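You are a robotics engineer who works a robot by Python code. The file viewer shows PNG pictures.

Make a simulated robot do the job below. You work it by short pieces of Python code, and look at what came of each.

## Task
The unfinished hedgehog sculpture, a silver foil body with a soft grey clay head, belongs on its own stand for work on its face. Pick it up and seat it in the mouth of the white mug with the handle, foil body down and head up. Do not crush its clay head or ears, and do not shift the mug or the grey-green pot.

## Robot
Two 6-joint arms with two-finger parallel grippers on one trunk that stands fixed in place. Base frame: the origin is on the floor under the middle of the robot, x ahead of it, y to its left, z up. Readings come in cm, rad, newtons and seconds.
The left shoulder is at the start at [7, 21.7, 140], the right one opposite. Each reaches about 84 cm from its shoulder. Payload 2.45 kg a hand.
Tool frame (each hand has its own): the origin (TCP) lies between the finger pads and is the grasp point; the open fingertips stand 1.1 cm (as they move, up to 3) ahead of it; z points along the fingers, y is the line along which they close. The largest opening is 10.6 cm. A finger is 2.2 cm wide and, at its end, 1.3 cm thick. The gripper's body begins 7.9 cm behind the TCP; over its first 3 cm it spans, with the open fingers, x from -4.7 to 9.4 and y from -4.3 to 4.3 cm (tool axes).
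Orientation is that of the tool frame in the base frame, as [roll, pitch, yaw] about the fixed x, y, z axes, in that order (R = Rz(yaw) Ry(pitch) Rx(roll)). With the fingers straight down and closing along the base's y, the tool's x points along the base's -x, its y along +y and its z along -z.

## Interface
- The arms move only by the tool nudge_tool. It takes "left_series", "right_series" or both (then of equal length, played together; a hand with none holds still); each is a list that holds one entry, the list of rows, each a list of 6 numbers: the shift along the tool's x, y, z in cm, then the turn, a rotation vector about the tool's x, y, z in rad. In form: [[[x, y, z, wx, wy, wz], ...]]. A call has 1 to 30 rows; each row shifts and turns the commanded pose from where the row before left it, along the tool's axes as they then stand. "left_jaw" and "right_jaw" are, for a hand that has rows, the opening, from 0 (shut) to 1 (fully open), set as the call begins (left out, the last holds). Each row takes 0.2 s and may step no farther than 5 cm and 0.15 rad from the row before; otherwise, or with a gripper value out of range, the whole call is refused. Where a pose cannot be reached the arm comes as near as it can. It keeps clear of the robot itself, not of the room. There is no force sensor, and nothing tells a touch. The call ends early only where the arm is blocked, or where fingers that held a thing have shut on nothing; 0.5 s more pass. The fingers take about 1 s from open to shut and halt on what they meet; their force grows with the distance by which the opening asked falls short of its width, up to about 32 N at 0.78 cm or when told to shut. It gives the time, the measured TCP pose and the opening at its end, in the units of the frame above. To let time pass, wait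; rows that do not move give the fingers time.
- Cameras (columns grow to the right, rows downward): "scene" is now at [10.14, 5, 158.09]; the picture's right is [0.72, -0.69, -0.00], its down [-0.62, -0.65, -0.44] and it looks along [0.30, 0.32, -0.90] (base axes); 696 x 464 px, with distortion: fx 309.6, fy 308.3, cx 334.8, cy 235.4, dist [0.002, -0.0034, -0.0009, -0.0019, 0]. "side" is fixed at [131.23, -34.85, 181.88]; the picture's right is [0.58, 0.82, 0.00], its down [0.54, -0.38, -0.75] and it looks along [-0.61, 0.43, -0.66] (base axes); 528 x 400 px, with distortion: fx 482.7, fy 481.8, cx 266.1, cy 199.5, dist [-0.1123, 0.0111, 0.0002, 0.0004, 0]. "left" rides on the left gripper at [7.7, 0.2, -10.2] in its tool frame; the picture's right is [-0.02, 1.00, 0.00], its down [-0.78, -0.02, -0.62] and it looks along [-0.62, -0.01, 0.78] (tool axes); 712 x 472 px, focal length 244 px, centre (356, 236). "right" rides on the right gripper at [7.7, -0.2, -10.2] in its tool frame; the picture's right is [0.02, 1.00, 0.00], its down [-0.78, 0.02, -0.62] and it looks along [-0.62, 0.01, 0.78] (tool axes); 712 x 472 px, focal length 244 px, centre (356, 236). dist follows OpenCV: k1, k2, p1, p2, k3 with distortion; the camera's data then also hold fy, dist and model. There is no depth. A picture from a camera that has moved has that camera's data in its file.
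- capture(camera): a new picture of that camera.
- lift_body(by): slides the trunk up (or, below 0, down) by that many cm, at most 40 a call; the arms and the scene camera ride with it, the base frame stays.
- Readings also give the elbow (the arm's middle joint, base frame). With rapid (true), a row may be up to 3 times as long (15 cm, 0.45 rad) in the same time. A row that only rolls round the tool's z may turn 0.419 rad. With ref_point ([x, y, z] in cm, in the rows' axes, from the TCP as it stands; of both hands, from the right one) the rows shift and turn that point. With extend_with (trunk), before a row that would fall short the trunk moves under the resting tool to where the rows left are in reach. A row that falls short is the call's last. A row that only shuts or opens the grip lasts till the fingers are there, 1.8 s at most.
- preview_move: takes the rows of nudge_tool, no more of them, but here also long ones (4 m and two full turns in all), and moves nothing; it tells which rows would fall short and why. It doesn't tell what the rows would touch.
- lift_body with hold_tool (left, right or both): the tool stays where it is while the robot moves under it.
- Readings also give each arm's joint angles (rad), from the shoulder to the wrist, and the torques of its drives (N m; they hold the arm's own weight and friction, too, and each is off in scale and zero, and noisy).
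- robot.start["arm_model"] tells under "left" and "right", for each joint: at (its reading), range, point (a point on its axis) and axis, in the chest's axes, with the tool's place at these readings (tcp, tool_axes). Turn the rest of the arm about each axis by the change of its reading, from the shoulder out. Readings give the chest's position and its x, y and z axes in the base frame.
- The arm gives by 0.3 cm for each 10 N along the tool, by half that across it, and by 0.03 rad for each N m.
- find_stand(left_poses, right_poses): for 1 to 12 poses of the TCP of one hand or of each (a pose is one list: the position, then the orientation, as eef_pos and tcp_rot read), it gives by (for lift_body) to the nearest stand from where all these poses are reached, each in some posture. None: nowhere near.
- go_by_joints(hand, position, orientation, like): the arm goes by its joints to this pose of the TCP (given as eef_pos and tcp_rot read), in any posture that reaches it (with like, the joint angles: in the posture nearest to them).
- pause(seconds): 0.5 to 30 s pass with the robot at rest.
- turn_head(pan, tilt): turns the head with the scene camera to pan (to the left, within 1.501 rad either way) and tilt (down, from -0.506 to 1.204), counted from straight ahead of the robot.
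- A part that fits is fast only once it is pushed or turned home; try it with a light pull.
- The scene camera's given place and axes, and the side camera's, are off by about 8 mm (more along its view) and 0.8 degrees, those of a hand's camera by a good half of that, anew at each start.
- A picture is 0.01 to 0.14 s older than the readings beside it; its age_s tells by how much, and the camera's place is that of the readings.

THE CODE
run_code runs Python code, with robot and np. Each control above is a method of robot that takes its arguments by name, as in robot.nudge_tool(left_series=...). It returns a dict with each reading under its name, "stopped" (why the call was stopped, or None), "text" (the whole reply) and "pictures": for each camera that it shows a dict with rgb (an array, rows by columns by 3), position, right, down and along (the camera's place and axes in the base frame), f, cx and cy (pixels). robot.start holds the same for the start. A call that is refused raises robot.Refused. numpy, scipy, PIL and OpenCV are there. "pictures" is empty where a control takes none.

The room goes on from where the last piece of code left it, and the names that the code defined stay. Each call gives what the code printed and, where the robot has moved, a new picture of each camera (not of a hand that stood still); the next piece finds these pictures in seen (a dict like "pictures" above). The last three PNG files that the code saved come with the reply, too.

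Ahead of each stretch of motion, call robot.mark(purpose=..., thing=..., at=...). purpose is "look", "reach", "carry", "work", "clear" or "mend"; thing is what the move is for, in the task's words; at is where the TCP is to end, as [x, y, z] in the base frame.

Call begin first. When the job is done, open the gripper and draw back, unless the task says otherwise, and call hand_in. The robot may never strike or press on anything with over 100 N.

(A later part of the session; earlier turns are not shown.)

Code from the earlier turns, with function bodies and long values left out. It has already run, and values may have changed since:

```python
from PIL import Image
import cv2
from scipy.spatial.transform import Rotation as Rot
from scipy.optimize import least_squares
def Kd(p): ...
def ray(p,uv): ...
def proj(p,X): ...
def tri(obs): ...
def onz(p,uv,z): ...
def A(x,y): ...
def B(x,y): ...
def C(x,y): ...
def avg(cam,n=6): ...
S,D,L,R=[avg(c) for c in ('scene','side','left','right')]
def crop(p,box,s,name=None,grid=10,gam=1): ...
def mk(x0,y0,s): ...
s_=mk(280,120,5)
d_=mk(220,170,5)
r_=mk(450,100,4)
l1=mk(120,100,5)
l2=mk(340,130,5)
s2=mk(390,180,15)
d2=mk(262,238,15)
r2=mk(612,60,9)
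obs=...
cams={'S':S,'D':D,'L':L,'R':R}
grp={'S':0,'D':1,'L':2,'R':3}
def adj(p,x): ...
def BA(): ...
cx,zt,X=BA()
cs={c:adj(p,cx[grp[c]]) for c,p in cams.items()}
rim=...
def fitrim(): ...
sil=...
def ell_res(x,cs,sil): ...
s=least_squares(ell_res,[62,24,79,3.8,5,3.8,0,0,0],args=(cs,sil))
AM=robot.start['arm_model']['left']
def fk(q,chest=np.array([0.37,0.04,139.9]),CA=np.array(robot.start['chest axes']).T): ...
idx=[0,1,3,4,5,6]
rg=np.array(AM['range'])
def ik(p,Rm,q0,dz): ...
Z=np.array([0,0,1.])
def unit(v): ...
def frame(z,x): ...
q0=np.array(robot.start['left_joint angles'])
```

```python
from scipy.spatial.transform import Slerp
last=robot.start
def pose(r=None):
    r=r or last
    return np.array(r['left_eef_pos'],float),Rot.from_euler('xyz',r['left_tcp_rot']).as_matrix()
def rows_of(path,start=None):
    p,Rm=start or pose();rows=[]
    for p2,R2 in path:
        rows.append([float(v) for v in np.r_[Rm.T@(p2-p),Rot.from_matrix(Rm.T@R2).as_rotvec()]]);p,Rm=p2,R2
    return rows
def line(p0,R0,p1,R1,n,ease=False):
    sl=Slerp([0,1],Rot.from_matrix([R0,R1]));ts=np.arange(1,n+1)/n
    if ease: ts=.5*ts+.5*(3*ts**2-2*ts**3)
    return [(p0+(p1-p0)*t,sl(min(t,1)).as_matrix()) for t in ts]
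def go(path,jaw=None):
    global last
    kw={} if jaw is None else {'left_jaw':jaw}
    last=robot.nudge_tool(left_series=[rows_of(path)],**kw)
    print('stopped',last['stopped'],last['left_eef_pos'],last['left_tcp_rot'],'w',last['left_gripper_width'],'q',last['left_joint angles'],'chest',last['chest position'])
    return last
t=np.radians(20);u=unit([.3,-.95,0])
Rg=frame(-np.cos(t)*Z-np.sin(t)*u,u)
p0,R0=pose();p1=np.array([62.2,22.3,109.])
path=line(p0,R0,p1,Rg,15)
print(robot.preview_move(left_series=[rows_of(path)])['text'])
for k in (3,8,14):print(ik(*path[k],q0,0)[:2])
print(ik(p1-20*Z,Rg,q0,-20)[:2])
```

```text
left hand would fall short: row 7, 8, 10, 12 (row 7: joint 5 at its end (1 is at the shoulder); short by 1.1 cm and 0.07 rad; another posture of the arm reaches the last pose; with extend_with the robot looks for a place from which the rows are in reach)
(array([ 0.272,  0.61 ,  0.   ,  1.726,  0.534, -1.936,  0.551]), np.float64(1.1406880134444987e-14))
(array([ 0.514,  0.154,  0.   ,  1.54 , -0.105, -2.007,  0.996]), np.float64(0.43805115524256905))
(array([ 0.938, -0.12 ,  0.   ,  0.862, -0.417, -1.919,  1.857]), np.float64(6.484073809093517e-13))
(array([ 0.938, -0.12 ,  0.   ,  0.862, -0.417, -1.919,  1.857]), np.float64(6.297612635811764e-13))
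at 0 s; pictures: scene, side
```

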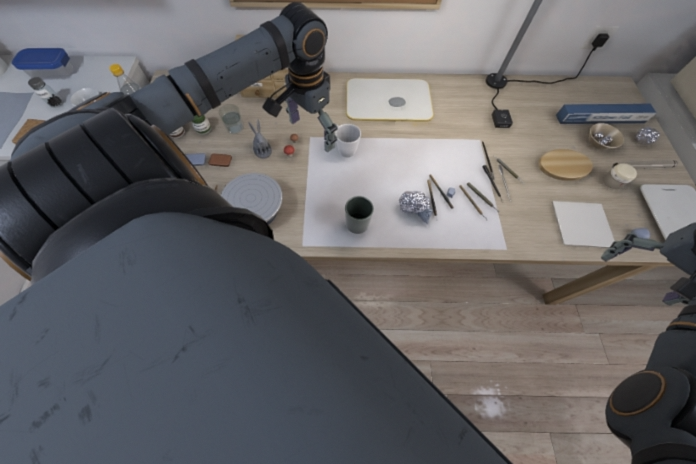

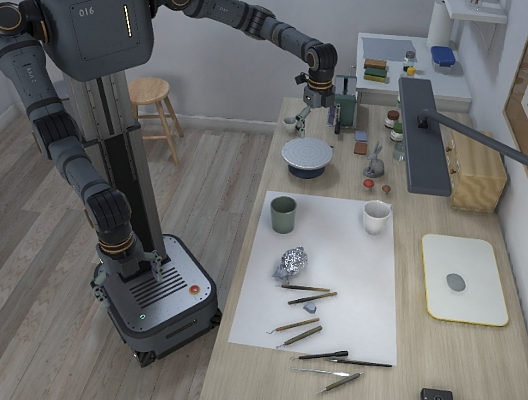

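```python
p1=np.array([62.2,22.3,107.5])
q1,e,_=ik(p1,Rg,q0,0)
path=[fk(q0+(q1-q0)*t)[:2] for t in np.arange(1,16)/15]
print(robot.preview_move(left_series=[rows_of(path)])['text'])
Rc0=R0.T@np.stack([L['right'],L['down'],L['along']],1);pc0=R0.T@(L['position']-p0)
def camat(p,Rm):
    q=dict(L);q['position']=p+Rm@pc0;q['right'],q['down'],q['along']=(Rm@Rc0).T;return q
for (p,Rm),r in zip(path,rows_of(path)):print(p,round(np.linalg.norm(r[3:]),3),camat(p,Rm)['position'],proj(camat(p,Rm),[62,23,78])[0])
```

```text
every row is in reach
[ 43.864  46.398 104.234] 0.178 [ 35.901  44.812 114.216] [203.626 202.161]
[ 45.337  46.924 103.469] 0.171 [ 37.573  43.885 113.269] [168.476 167.134]
[ 46.753  47.051 102.667] 0.165 [ 39.471  42.699 112.341] [136.997 124.505]
[ 48.145  46.762 101.875] 0.158 [ 41.575  41.265 111.476] [112.007  74.804]
[ 49.536  46.053 101.144] 0.151 [ 43.854  39.589 110.709] [97.561 20.692]
[ 50.941  44.933 100.532] 0.143 [ 46.267  37.679 110.076] [ 98.121 -32.096]
[ 52.363  43.424 100.095] 0.135 [ 48.764  35.54  109.606] [116.456 -75.086]
[53.794 41.558 99.887] 0.126 [ 51.294  33.18  109.327] [151.028 -99.939]
[55.219 39.376 99.955] 0.118 [ 53.801  30.609 109.265] [ 195.236 -102.925]
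[ 56.615  36.924 100.335] 0.11 [ 56.229  27.841 109.44 ] [240.186 -87.225]
[ 57.958  34.251 101.054] 0.104 [ 58.526  24.898 109.872] [278.892 -60.729]
[ 59.216  31.407 102.13 ] 0.099 [ 60.643  21.806 110.576] [308.441 -31.729]
[ 60.362  28.44  103.567] 0.096 [ 62.535  18.597 111.563] [329.399  -6.102]
[ 61.366  25.393 105.361] 0.095 [ 64.166  15.305 112.842] [344.151  13.176]
[ 62.2  22.3 107.5] 0.097 [ 65.506  11.966 114.416] [355.573  25.327]
at 0 s; pictures: scene, side
```

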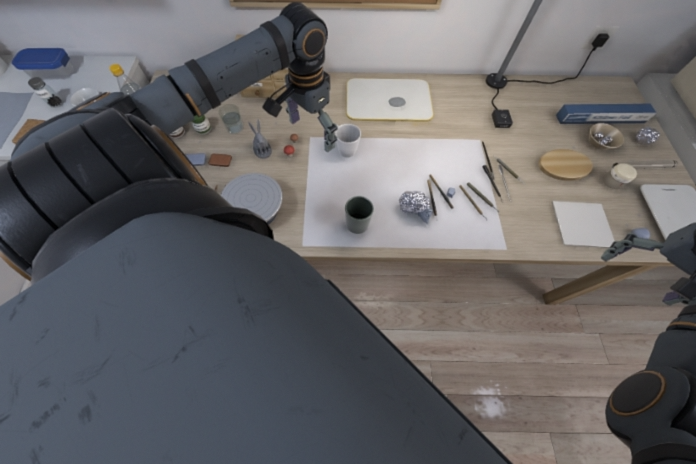

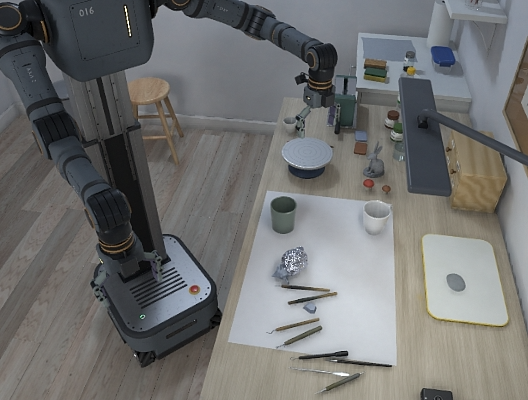

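```python
N=16
pj=[fk(q0+(q1-q0)*t)[:2] for t in np.arange(1,N+1)/N];pl=line(p0,R0,p1,Rg,N)
w=.4
path=[(a[0]*(1-w)+b[0]*w,Slerp([0,1],Rot.from_matrix([a[1],b[1]]))(w).as_matrix()) for a,b in zip(pl,pj)]
tx=robot.preview_move(left_series=[rows_of(path)])['text'];print(tx,max(np.linalg.norm(r[3:]) for r in rows_of(path)))
print([proj(camat(*a),[62,23,78])[0] for a in path[:6]])
if 'every row' in tx:
    robot.mark(purpose='reach',thing='hedgehog sculpture',at=[float(v) for v in p1])
    go(path[:4])
    L1=avg('left',4);pose1=pose()
    c=proj(L1,[62,22,78])[0].astype(int);print(c)
    box1=(c[0]-60,c[1]-50,c[0]+60,c[1]+50);crop(L1,box1,8,'a.png');print(box1)
```

```text
every row is in reach 0.13785885286789396
[array([217.997, 207.76 ]), array([198.481, 183.227]), array([182.087, 155.768]), array([169.872, 125.806]), array([163.071,  94.266]), array([162.885,  62.682])]
stopped None [47.49, 42.63, 104.11] [3.096, 0.074, -2.615] w 10.61 q [0.215, 0.719, 0.0, 1.679, 0.656, -1.827, 0.579] chest [0.4, 0.01, 139.9]
[161 123]
(np.int64(101), np.int64(73), np.int64(221), np.int64(173))
at 2 s; pictures: scene, left, side, a.png
```

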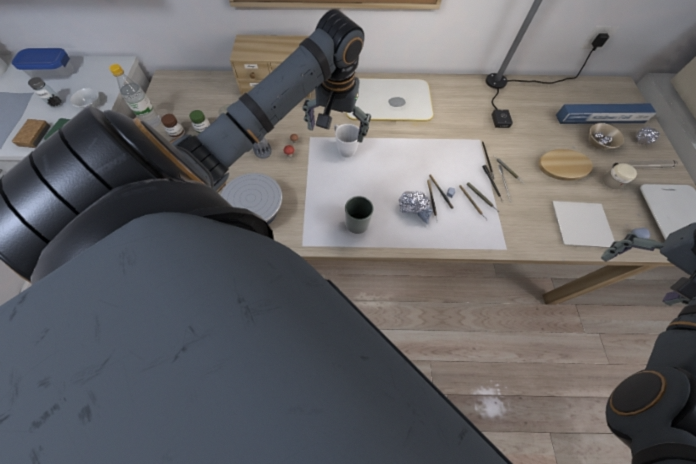

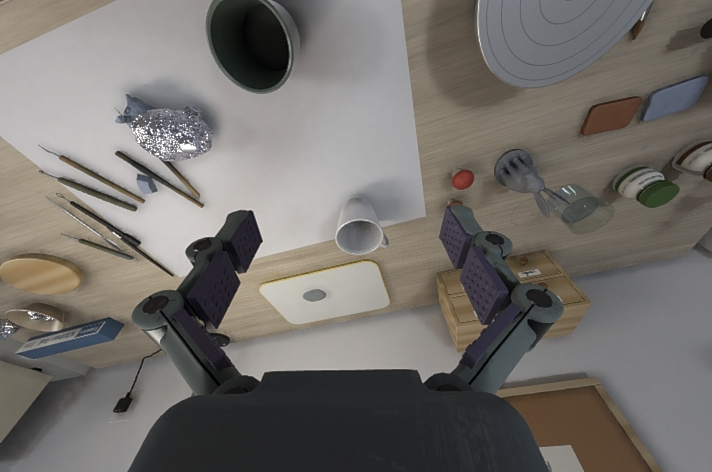

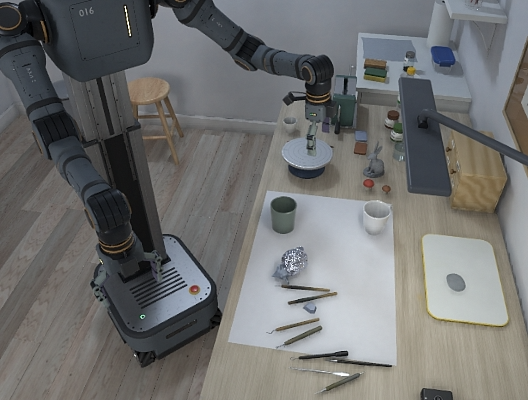

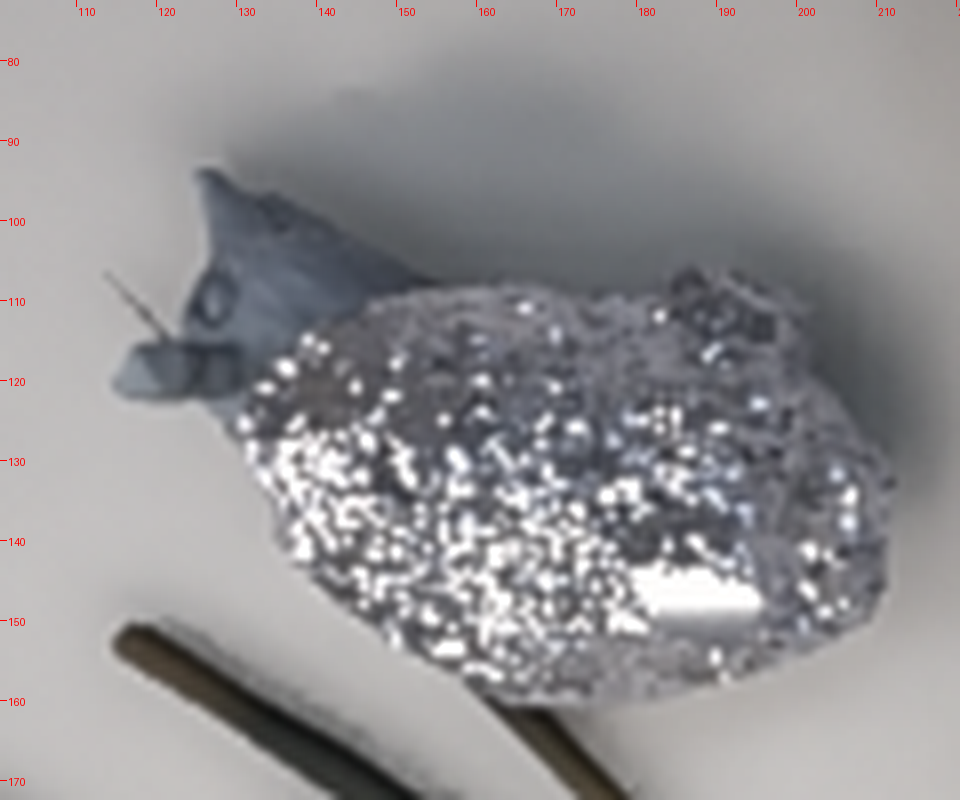

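```python
go(path[4:])
L2=avg('left',4);pose2=pose()
c=proj(L2,[62,22,78])[0].astype(int);print(c)
box2=(int(c[0]-70),0,int(c[0]+70),120);crop(L2,box2,7,'a.png');print(box2)
```

```text
stopped None [62.12, 22.35, 107.65] [3.139, 0.358, -1.263] w 10.61 q [0.899, -0.126, 0.0, 0.895, -0.431, -1.915, 1.861] chest [0.58, -0.02, 139.86]
[353   9]
(283, 0, 423, 120)
at 5 s; pictures: scene, left, side, a.png
```

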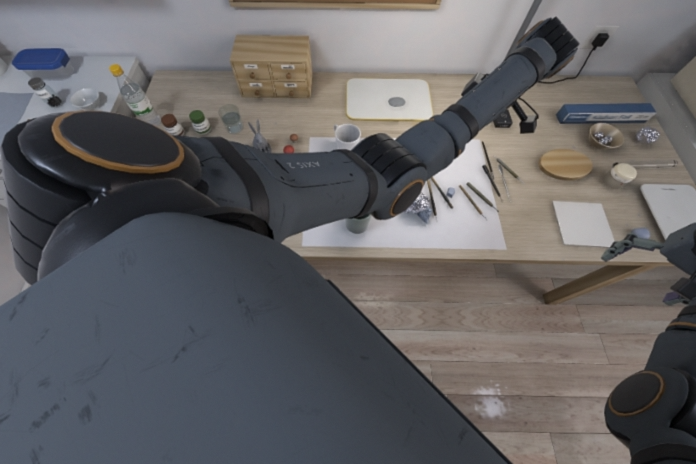

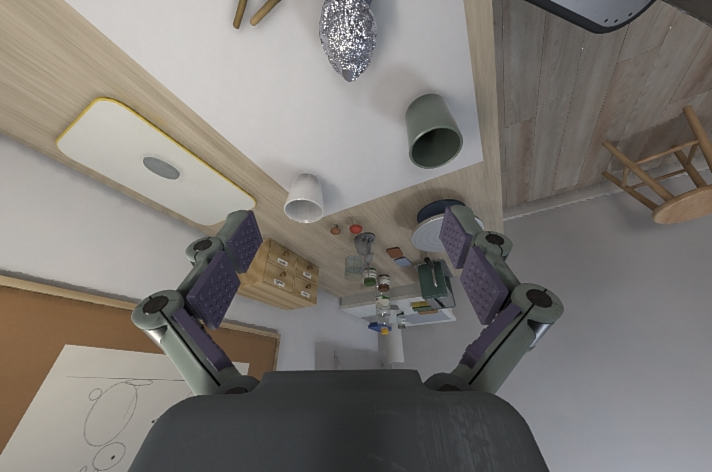

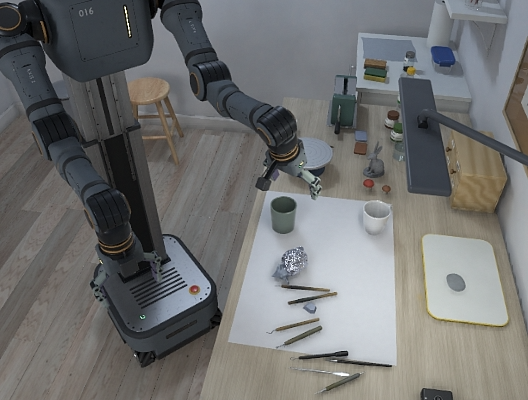

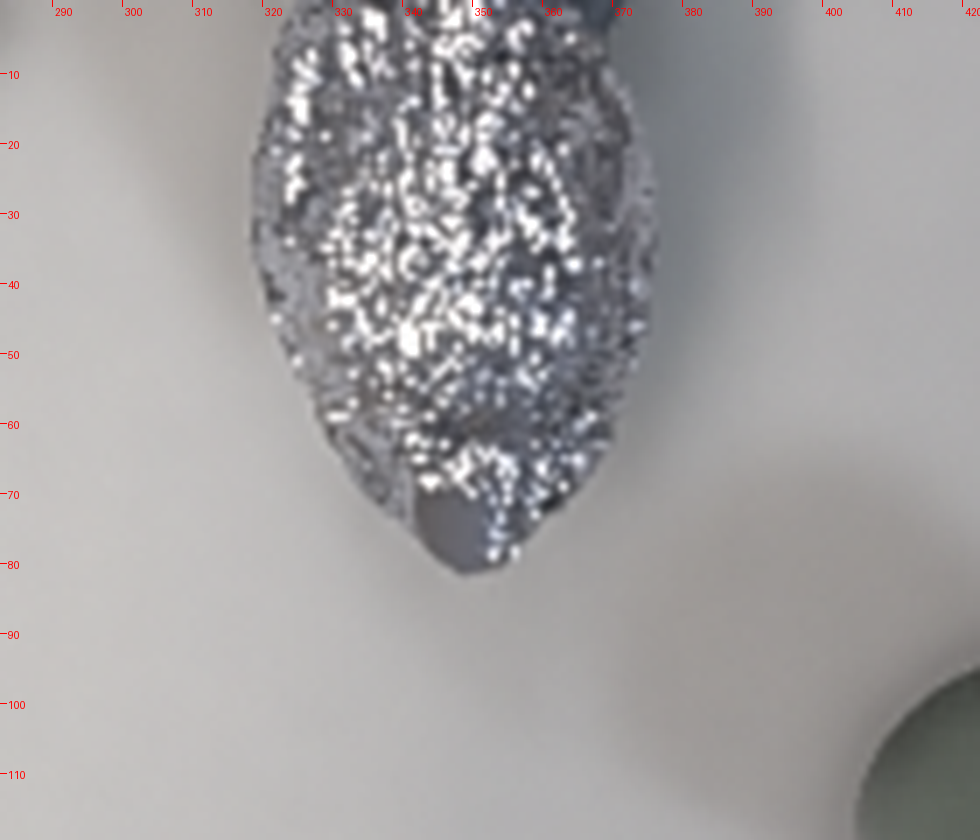

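```python
robot.mark(purpose='reach',thing='hedgehog sculpture',at=[62.1,22.3,87.7])
last=robot.lift_body(by=-20);print(last['text'])
L3=avg('left',4);pose3=pose();S3=avg('scene',4)
c=proj(L3,[62,22,78])[0].astype(int);print(c)
box3=(230,20,470,260);crop(L3,box3,4,'a.png');
```

```text
time_s: 8.3
left_eef_pos: [62.19, 22.36, 87.72]
left_tcp_rot: [-3.141, 0.355, -1.263]
left_gripper_width: 10.61
left_joint angles: [0.902, -0.126, 0.0, 0.894, -0.429, -1.915, 1.859]
left_joint torques: [20.45, -0.86, 0.24, 7.18, -0.37, -0.17, 0.0]
left_elbow: [31.87, 17.65, 103.83]
right_eef_pos: [64.04, -21.62, 82.67]
right_tcp_rot: [-3.14, -0.003, -3.141]
right_gripper_width: 10.59
right_joint angles: [0.853, -0.002, 0.0, 0.869, -0.002, -1.721, 0.0]
right_joint torques: [18.76, -0.37, -0.23, 7.87, 0.04, 0.07, -0.02]
right_elbow: [31.46, -21.54, 102.91]
trunk travel left (down, up): [-67.2, 26.8]
chest position: [0.46, -0.02, 120.04]
chest axes: [[1.0, 0.0, -0.004], [0.0, 1.0, 0.0002], [0.004, -0.0002, 1.0]]
head pan, tilt: [0.803, 1.112]
[355 112]
at 8 s; pictures: scene, right, left, side, a.png
```

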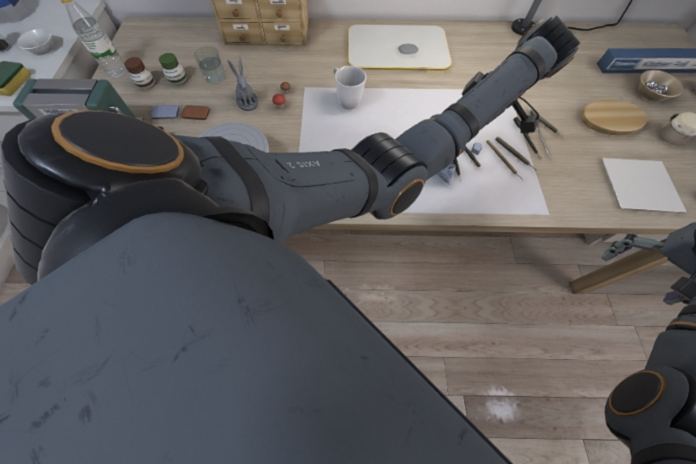

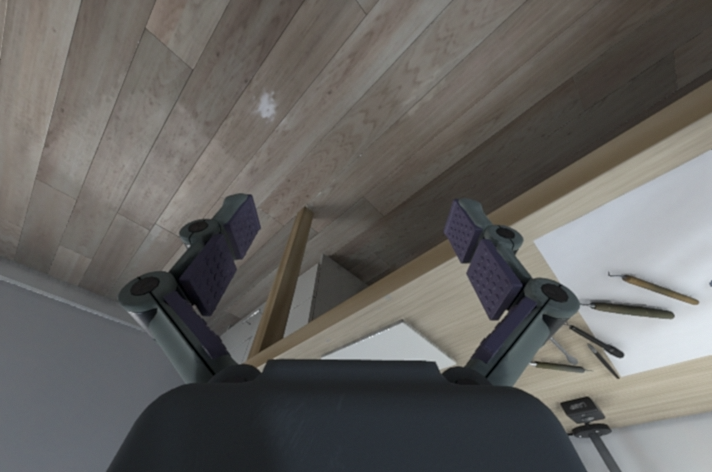

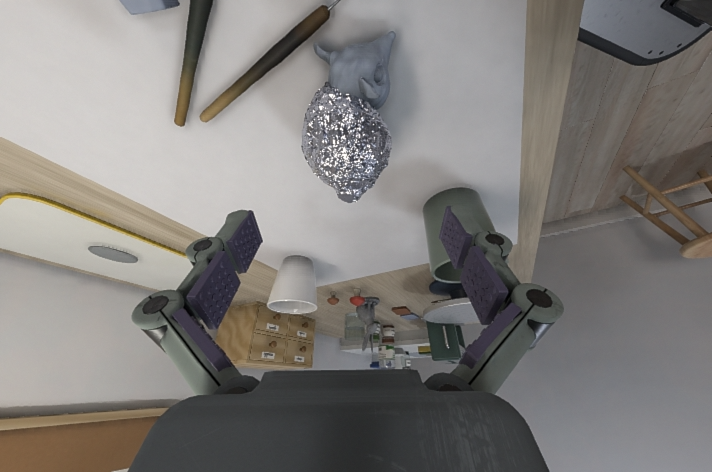

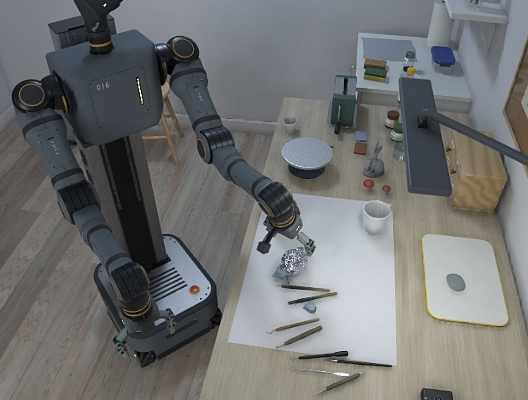

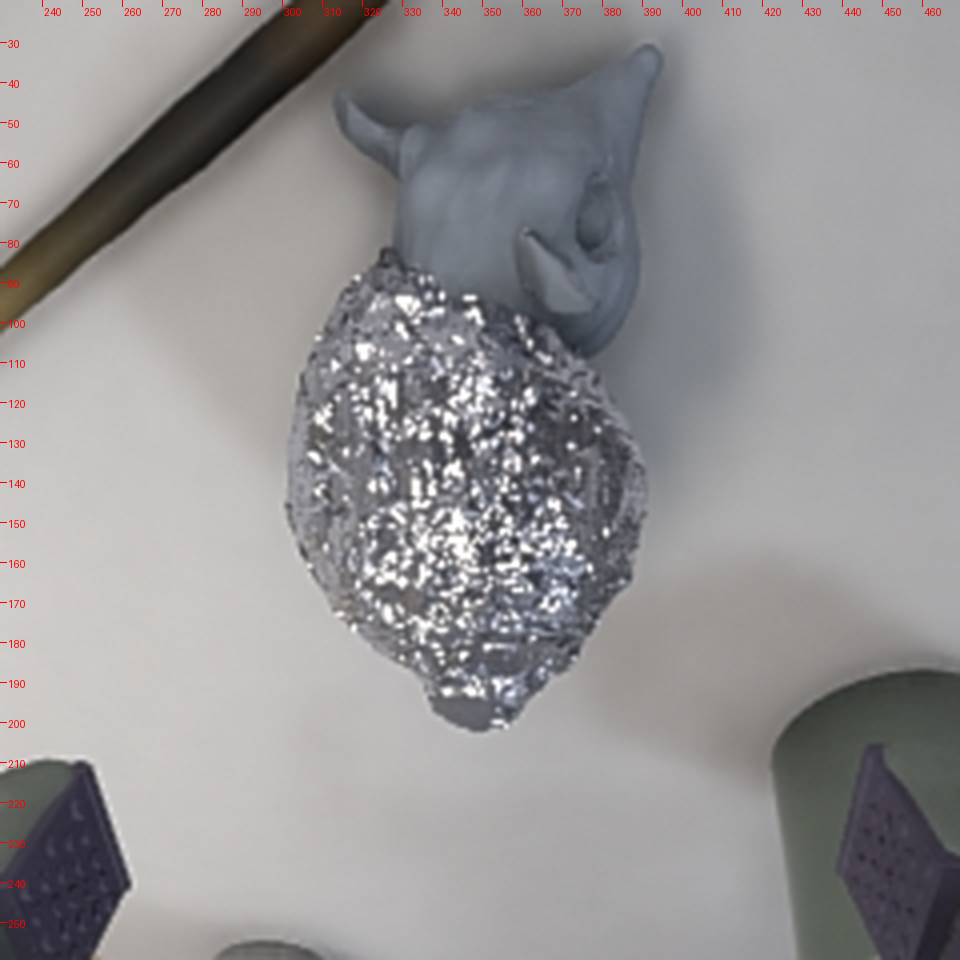

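```python
crop(L1,(20,80,480,290),3,'a.png',grid=20)
crop(L2,(220,0,500,250),4,'b.png',grid=20)
crop(L3,(160,0,540,330),3,'c.png',grid=20)
```

```text
at 8 s; pictures: a.png, b.png, c.png
```

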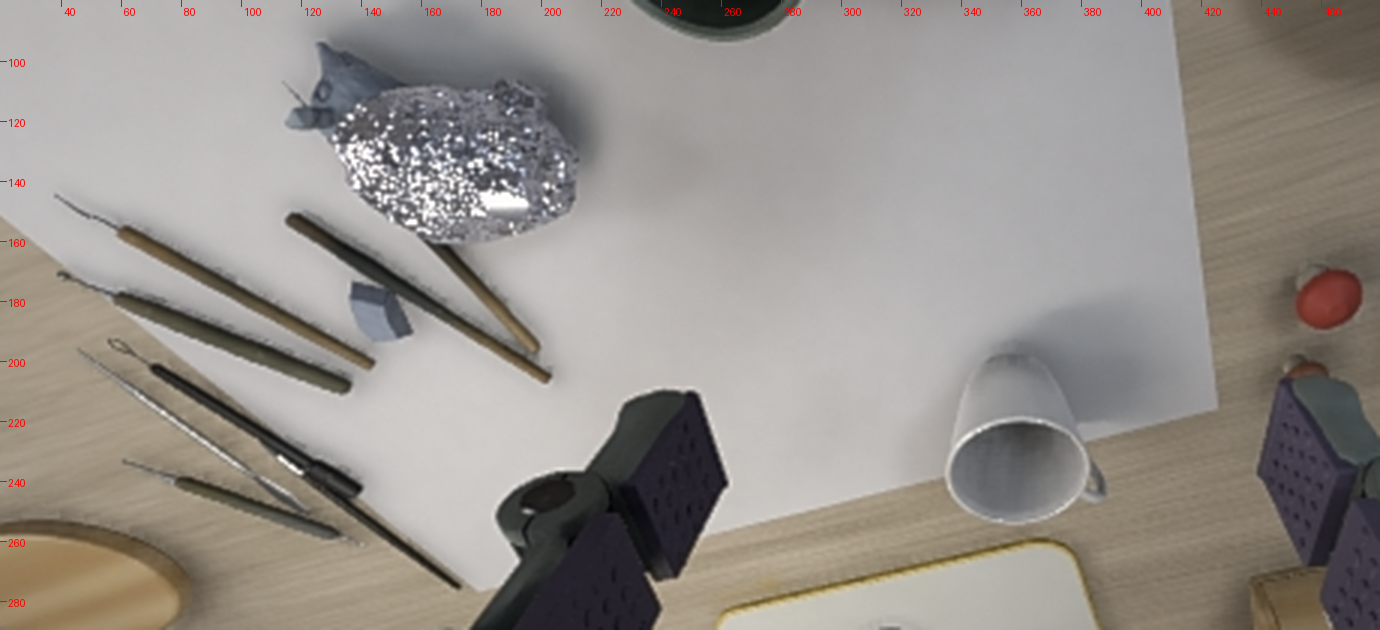

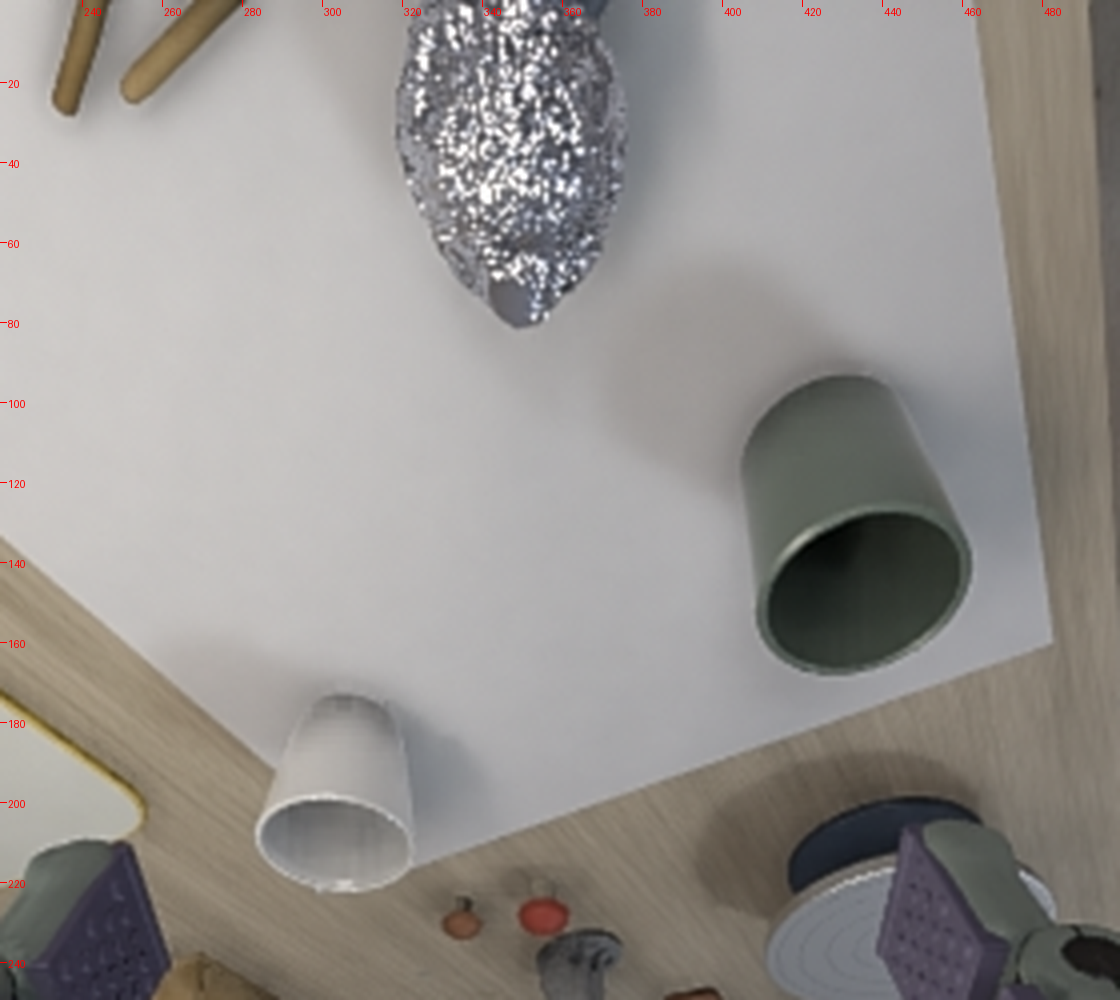

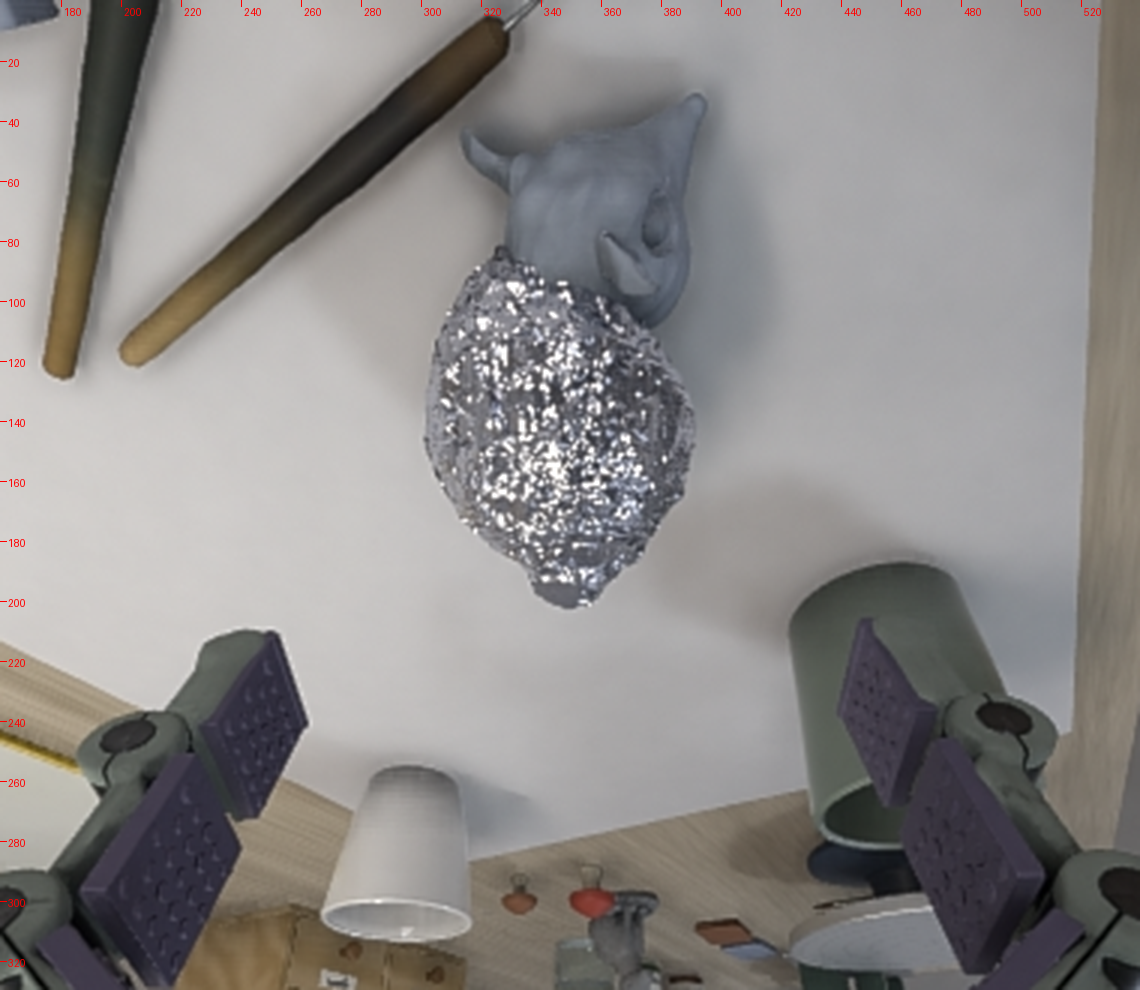

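```python
a_=mk(20,80,3);b_=mk(220,0,4);c_=mk(160,0,3);a2=mk(101,73,8);b2=mk(283,0,7);c2=mk(230,20,4)
cams.update({'1':L1,'2':L2,'3':L3});grp.update({'1':2,'2':2,'3':2})
def add(n,**k):obs.setdefault(n,{}).update({a[1:]:b for a,b in k.items()})
add('pNL',_2=b_(1053,643),_3=c_(1072,731))
add('pFL',_1=a_(1218,408));add('pFR',_1=a_(479,592))
add('t1a',_3=c_(497,29));add('t1b',_1=a_(537,349),_2=b_(127,95),_3=c_(127,357))
add('t2a',_1=a_(290,217));add('t2b',_1=a_(549,380),_2=b_(64,109),_3=c_(58,374))
add('t3a',_1=a_(120,231));add('t3b',_1=a_(373,366));add('t4a',_1=a_(116,297));add('t4b',_1=a_(349,387))
add('blk',_1=a_(358,492));add('brush',_1=a_(460,587))
add('red',_1=a_(1329,298),_2=b_(544,916),_3=c_(591,902));add('brn',_2=b_(461,924),_3=c_(519,902))
add('mug',_1=a_(1018,470),_2=b_(335,843),_3=c_(397,919));add('pot',_2=b_(864,591))
add('nose',_1=a2(205,176),_3=c2(650,55));add('ear',_3=c2(342,95))
add('ear2',_1=a2(118,385),_3=c2(527,235))
add('flat',_1=a2(695,595),_2=b2(452,528),_3=c2(465,711))
add('eye',_1=a2(213,297),_3=c2(595,212),_R=r2(535,365))
cx,zt,X=BA()
for n in ('mug','pot','nose','ear','ear2','flat','eye','t1a','t1b'):print(n,X[n])
cs={c:adj(p,cx[grp[c]]) for c,p in cams.items()}
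for n in ('flat','ear2','nose','mug'):print(n,{c:proj(cs[c],X[n])[0]-uv for c,uv in obs[n].items()})
rim['1']=[a_(*q) for q in [(946,472),(968,432),(1020,417),(1068,432),(1090,468),(1068,508),(1018,523),(966,508)]]
rim['2']=[b_(*q) for q in [(256,836),(280,803),(325,795),(385,812),(414,850),(390,884),(345,891),(282,873)]]
mug=fitrim()
# whole-object silhouettes
full={'S':[s2(*q) for q in [(138,305),(160,245),(200,190),(250,160),(330,168),(400,165),(480,178),(522,215),(530,245),(585,275),(600,350),(600,420),(635,460),(605,540),(570,660),(500,620),(420,520),(330,495),(240,475),(175,450),(150,390)]],
'D':[d2(*q) for q in [(297,310),(320,250),(370,200),(430,172),(500,155),(530,135),(580,122),(625,150),(632,200),(660,235),(685,290),(690,380),(660,440),(590,490),(520,545),(450,570),(385,590),(410,690),(385,695),(340,610),(300,615),(145,578),(215,490),(235,420),(295,385)]],
'1':[a2(*q) for q in [(195,172),(215,168),(245,192),(285,193),(360,240),(430,283),(520,283),(590,295),(665,295),(685,268),(740,272),(785,300),(805,335),(805,360),(850,400),(890,460),(895,500),(888,590),(870,625),(790,662),(700,692),(620,707),(520,707),(465,685),(390,645),(320,590),(280,545),(262,490),(225,430),(200,400),(140,402),(112,385),(130,348),(180,340),(190,300),(210,260),(208,215)]],
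'2':[b2(*q) for q in [(290,0),(272,60),(268,110),(252,160),(250,240),(268,320),(300,385),(325,445),(370,500),(415,535),(440,565),(470,576),(510,565),(540,525),(580,490),(612,440),(618,400),(645,330),(658,230),(650,160),(630,100),(608,55),(610,0),(900,-10),(900,-900),(0,-900),(0,-10)]],
'3':[c2(*q) for q in [(650,43),(664,60),(650,100),(640,150),(630,190),(640,250),(636,300),(615,338),(592,358),(610,390),(640,440),(648,490),(635,550),(632,580),(600,625),(578,668),(545,690),(510,724),(480,732),(450,724),(430,705),(420,675),(380,652),(335,620),(305,570),(285,510),(290,440),(300,380),(315,330),(345,280),(385,248),(395,225),(398,178),(355,155),(335,120),(338,92),(352,95),(375,120),(410,128),(445,120),(470,103),(560,87),(610,68)]],
'R':[r2(*q) for q in [(295,278),(330,275),(500,272),(620,258),(700,268),(740,240),(800,225),(820,180),(900,125),(905,-900),(2500,-900),(2500,1500),(905,1500),(900,700),(800,703),(680,700),(560,680),(480,640),(435,582),(380,578),(300,572),(240,612),(182,622),(230,575),(285,535),(280,480),(302,400),(300,330)]]}
from matplotlib.path import Path
g=np.stack(np.meshgrid(np.arange(55,69,.15),np.arange(14,32,.15),np.arange(zt,86,.15),indexing='ij'),-1)
V=g.reshape(-1,3)
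for k in full:
    V=V[Path(np.array(full[k])).contains_points(proj(cs[k],V))]
print(len(V)*.15**3,V.mean(0),V.min(0),V.max(0))
w_,v_=np.linalg.eigh(np.cov(V.T));print(np.sqrt(5*w_),v_)
```

```text
rms 0.48098117926256984 zt 74.99526537802717
[[ 0.532  0.573  0.591 -0.003  0.    -0.003]
 [ 0.017 -0.173  1.189 -0.003  0.001  0.004]
 [ 0.48  -0.171 -0.508  0.005  0.001  0.003]
 [ 0.155  0.186 -0.169  0.002  0.002 -0.   ]]
mug [63.302 53.691 83.353]
pot [45.663 31.699 83.881]
nose [60.543 16.888 75.735]
ear [65.242 18.982 75.274]
ear2 [62.312 18.028 80.042]
flat [60.995 26.587 81.432]
eye [61.125 18.283 78.193]
t1a [64.802 17.01  75.453]
t1b [73.607 26.875 75.37 ]
flat {'1': array([-0.052,  0.861]), '2': array([0.031, 0.231]), '3': array([ 0.398, -0.353])}
ear2 {'1': array([0.115, 0.648]), '3': array([ 0.285, -0.099])}
nose {'S': array([0.251, 0.004]), 'D': array([ 0.175, -0.274]), 'R': array([0.042, 0.132]), 'L': array([ 0.115, -0.5  ]), '1': array([-0.395, -0.356]), '3': array([-0.199, -0.075])}
mug {'S': array([-0.222,  0.396]), 'D': array([0.375, 0.236]), 'L': array([-0.203,  0.161]), '1': array([0.234, 0.654]), '2': array([0.365, 0.551]), '3': array([ 0.575, -0.132])}
rim [63.327 53.654 83.507  4.072] 0.08888999675300883
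Traceback (most recent call last):
  File "code15", line 31, in <module>
    from matplotlib.path import Path
ModuleNotFoundError: No module named 'matplotlib'
at 8 s; pictures: none, as the robot has not moved
```

```python
def inside(poly,uv):
    poly=np.array(poly);o=poly.min(0)-2;sz=((poly.max(0)+2-o)*8).astype(int)
    m=np.zeros((sz[1],sz[0]),np.uint8);cv2.fillPoly(m,[((poly-o)*8).round().astype(np.int32)],1)
    q=((uv-o)*8).round().astype(int);ok=(q>=0).all(1)&(q<sz).all(1)
    r=np.zeros(len(uv),bool);r[ok]=m[q[ok,1],q[ok,0]]>0;return r
g=np.stack(np.meshgrid(np.arange(55,69,.15),np.arange(14,32,.15),np.arange(zt,86,.15),indexing='ij'),-1)
V=g.reshape(-1,3)
for k in full:
    V=V[inside(full[k],proj(cs[k],V))];print(k,len(V)*.15**3)
print(V.mean(0),V.min(0),V.max(0))
w_,v_=np.linalg.eigh(np.cov(V.T));print(np.sqrt(5*w_),v_)
def ortho(V,c,r,up,marks={},s=30,W=480):
    f=np.cross(r,up);q=np.stack([(V-c)@r,(V-c)@up,(V-c)@f],1);q=q[np.argsort(q[:,2])]
    im=np.full((W,W,3),255,np.uint8)
    for i in range(-8,9):
        cv2.line(im,(W//2+i*s,0),(W//2+i*s,W),(220,220,220) if i else (120,120,120));cv2.line(im,(0,W//2+i*s),(W,W//2+i*s),(220,220,220) if i else (120,120,120))
    col=cv2.applyColorMap(np.clip(100+q[:,2]*30,0,255).astype(np.uint8)[:,None],cv2.COLORMAP_TURBO)[:,0,::-1]
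    zb=np.full((W,W),-1)
    x=(W/2+q[:,0]*s).astype(int);y=(W/2-q[:,1]*s).astype(int)
    for dx in range(-2,3):
        for dy in range(-2,3): np.maximum.at(zb,(np.clip(y+dy,0,W-1),np.clip(x+dx,0,W-1)),np.arange(len(q)))
    im[zb>=0]=col[zb[zb>=0]]
    for n,p in marks.items():
        a=(int(W/2+(p-c)@r*s),int(W/2-(p-c)@up*s));cv2.circle(im,a,3,(0,0,0),-1);cv2.putText(im,n,a,0,.45,(0,0,0))
    return im
c0=np.array([62,23,78.5]);yv=np.cross(Z,u);mks={n:X[n] for n in ('nose','ear','ear2','flat','eye')}
Image.fromarray(np.hstack([ortho(V,c0,u,yv,mks),ortho(V,c0,u,Z,mks),ortho(V,c0,yv,Z,mks)])).save('a.png')
```

```text
S 745.8513749999998
D 340.14262499999995
1 317.61787499999997
2 311.21549999999996
3 308.235375
R 306.69974999999994
[61.728 23.281 78.427] [58.    16.85  74.995] [65.2   28.25  84.145]
[3.297 4.398 5.476] [[ 0.983 -0.012 -0.182]
 [ 0.183  0.103  0.978]
 [ 0.007 -0.995  0.104]]
at 8 s; pictures: a.png
```

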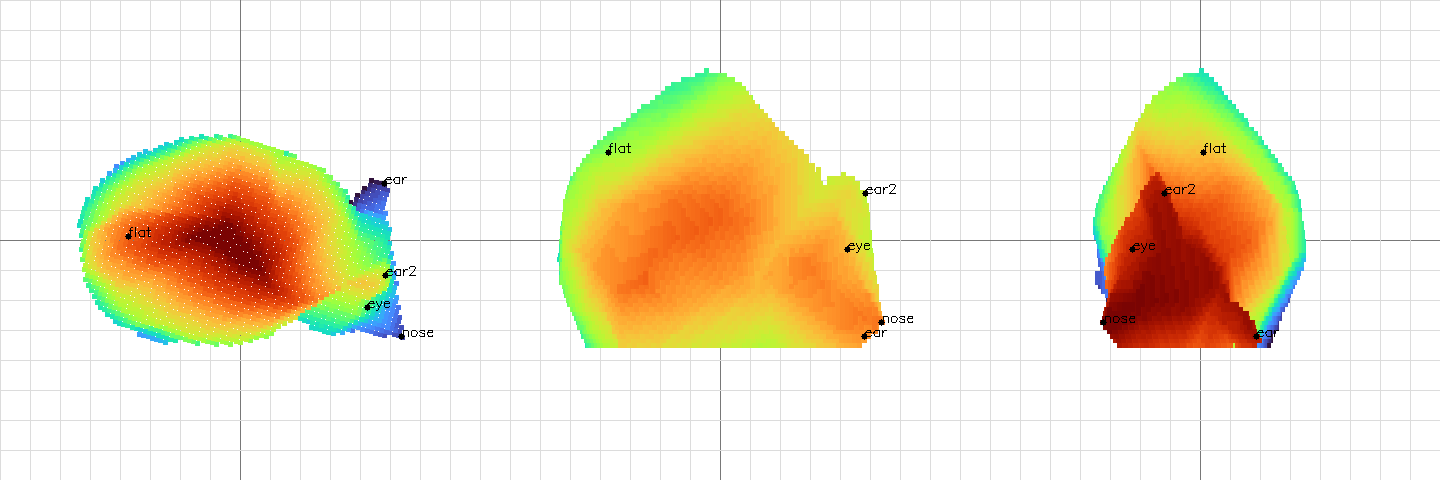

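```python
sil['1']=[a2(*q) for q in [(430,283),(520,283),(590,295),(665,295),(740,272),(805,360),(850,400),(890,460),(888,590),(790,662),(700,692),(620,707),(520,707),(465,685),(390,645),(320,590),(280,545),(262,490),(238,425),(280,360),(360,305)]]
sil['2']=[b2(*q) for q in [(290,0),(272,60),(252,160),(250,240),(268,320),(300,385),(325,445),(370,500),(415,535),(540,525),(580,490),(612,440),(645,330),(658,230),(650,160),(630,100)]]
sil['3']=[c2(*q) for q in [(610,390),(640,440),(648,490),(635,550),(632,580),(600,625),(578,668),(545,690),(420,675),(380,652),(335,620),(305,570),(285,510),(290,440),(300,380),(315,330),(345,280),(385,248)]]
def er(x):
    Rm=Rot.from_rotvec(x[6:9]).as_matrix()
    return np.r_[ell_res(x,cs,sil)[:-1],1.5*(x[2]-np.linalg.norm(Rm[2]*x[3:6])-zt-.1),.01*x[6:]]
s=least_squares(er,[62,24,79,3.4,5,3.8,0.1,0,0.1]);E=s.x;print(E,np.std(s.fun));RE=Rot.from_rotvec(E[6:]).as_matrix();print(RE)
hs={'3':[c2(*q) for q in [(395,225),(410,140),(470,103),(630,190),(640,250),(636,300),(615,338)]],
'R':[r2(*q) for q in [(500,272),(620,258),(690,275),(435,582),(380,578),(285,500),(302,400)]],
'1':[a2(*q) for q in [(285,193),(360,240),(420,280),(190,300),(220,420)]],'S':[s2(*q) for q in [(420,520),(480,600),(605,540)]],'D':[d2(*q) for q in [(300,615),(385,580),(215,490),(235,420)]]}
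def hr(x):return [np.linalg.norm(np.cross(x[:3]-ray(cs[k],uv)[0],ray(cs[k],uv)[1]))-x[3] for k in hs for uv in hs[k]]
s=least_squares(hr,[62,19,77,2]);H=s.x;print('head',H,np.std(s.fun),unit(H[:3]-E[:3]),np.linalg.norm(H[:3]-E[:3]))
M=RE@np.diag(E[3:6]**2)@RE.T
for a in (0,10,17,25):
    n=np.array([np.cos(np.radians(a)),np.sin(np.radians(a)),0]);w=np.sqrt(n@M@n);print(a,2*w,M@n/w-n*w)
# pad corners in tool frame
p3,R3=pose3
for uv,y in [((447,205),5.3),((438.5,237),5.3),((456,268),5.3),((466,236),5.3),((251,211),-5.3),((262,240),-5.3),((244,272),-5.3),((229,242),-5.3)]:
    o,v=ray(cs['3'],uv);o=R3.T@(o-p3);v=R3.T@v;print(o+v*(y-o[1])/v[1])
```

```text
[61.654 23.834 78.444  3.414  4.729  3.547 -0.313  0.392  0.444] 0.19887662632174408
[[ 0.831 -0.471  0.296]
 [ 0.353  0.858  0.374]
 [-0.43  -0.206  0.879]]
head [61.967 19.602 77.178  2.095] 0.13912761824947056 [ 0.071 -0.956 -0.286] 4.427928027569787
0 7.513335255913746 [-0.    -1.124  0.341]
10 7.165294250001411 [ 0.146 -0.83   0.275]
17 6.99291625252896 [ 0.163 -0.533  0.217]
25 6.8901331004653725 [ 0.072 -0.155  0.142]
[ 1.671  5.3   -0.119]
[-0.464  5.3   -0.004]
[-0.102  5.3   -2.754]
[ 1.749  5.3   -2.725]
[ 0.715 -5.3    1.269]
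[-1.542 -5.3    1.405]
[-1.3   -5.3   -1.595]
[ 0.875 -5.3   -1.715]
at 8 s; pictures: none, as the robot has not moved
```

```python
Lm=dict(L);Lm['rgb']=L3['rgb']
a=crop(L2,(215,195,285,285),10,gam=.6);b=crop(L1,(425,195,495,285),10,gam=.6)
Image.fromarray(np.hstack([np.array(a),np.array(b)])).save('a.png')
a=crop(R,(210,185,280,275),10,gam=.6);b=crop(R,(430,185,500,275),10,gam=.6)
Image.fromarray(np.hstack([np.array(a),np.array(b)])).save('b.png')
```

```text
at 8 s; pictures: a.png, b.png
```

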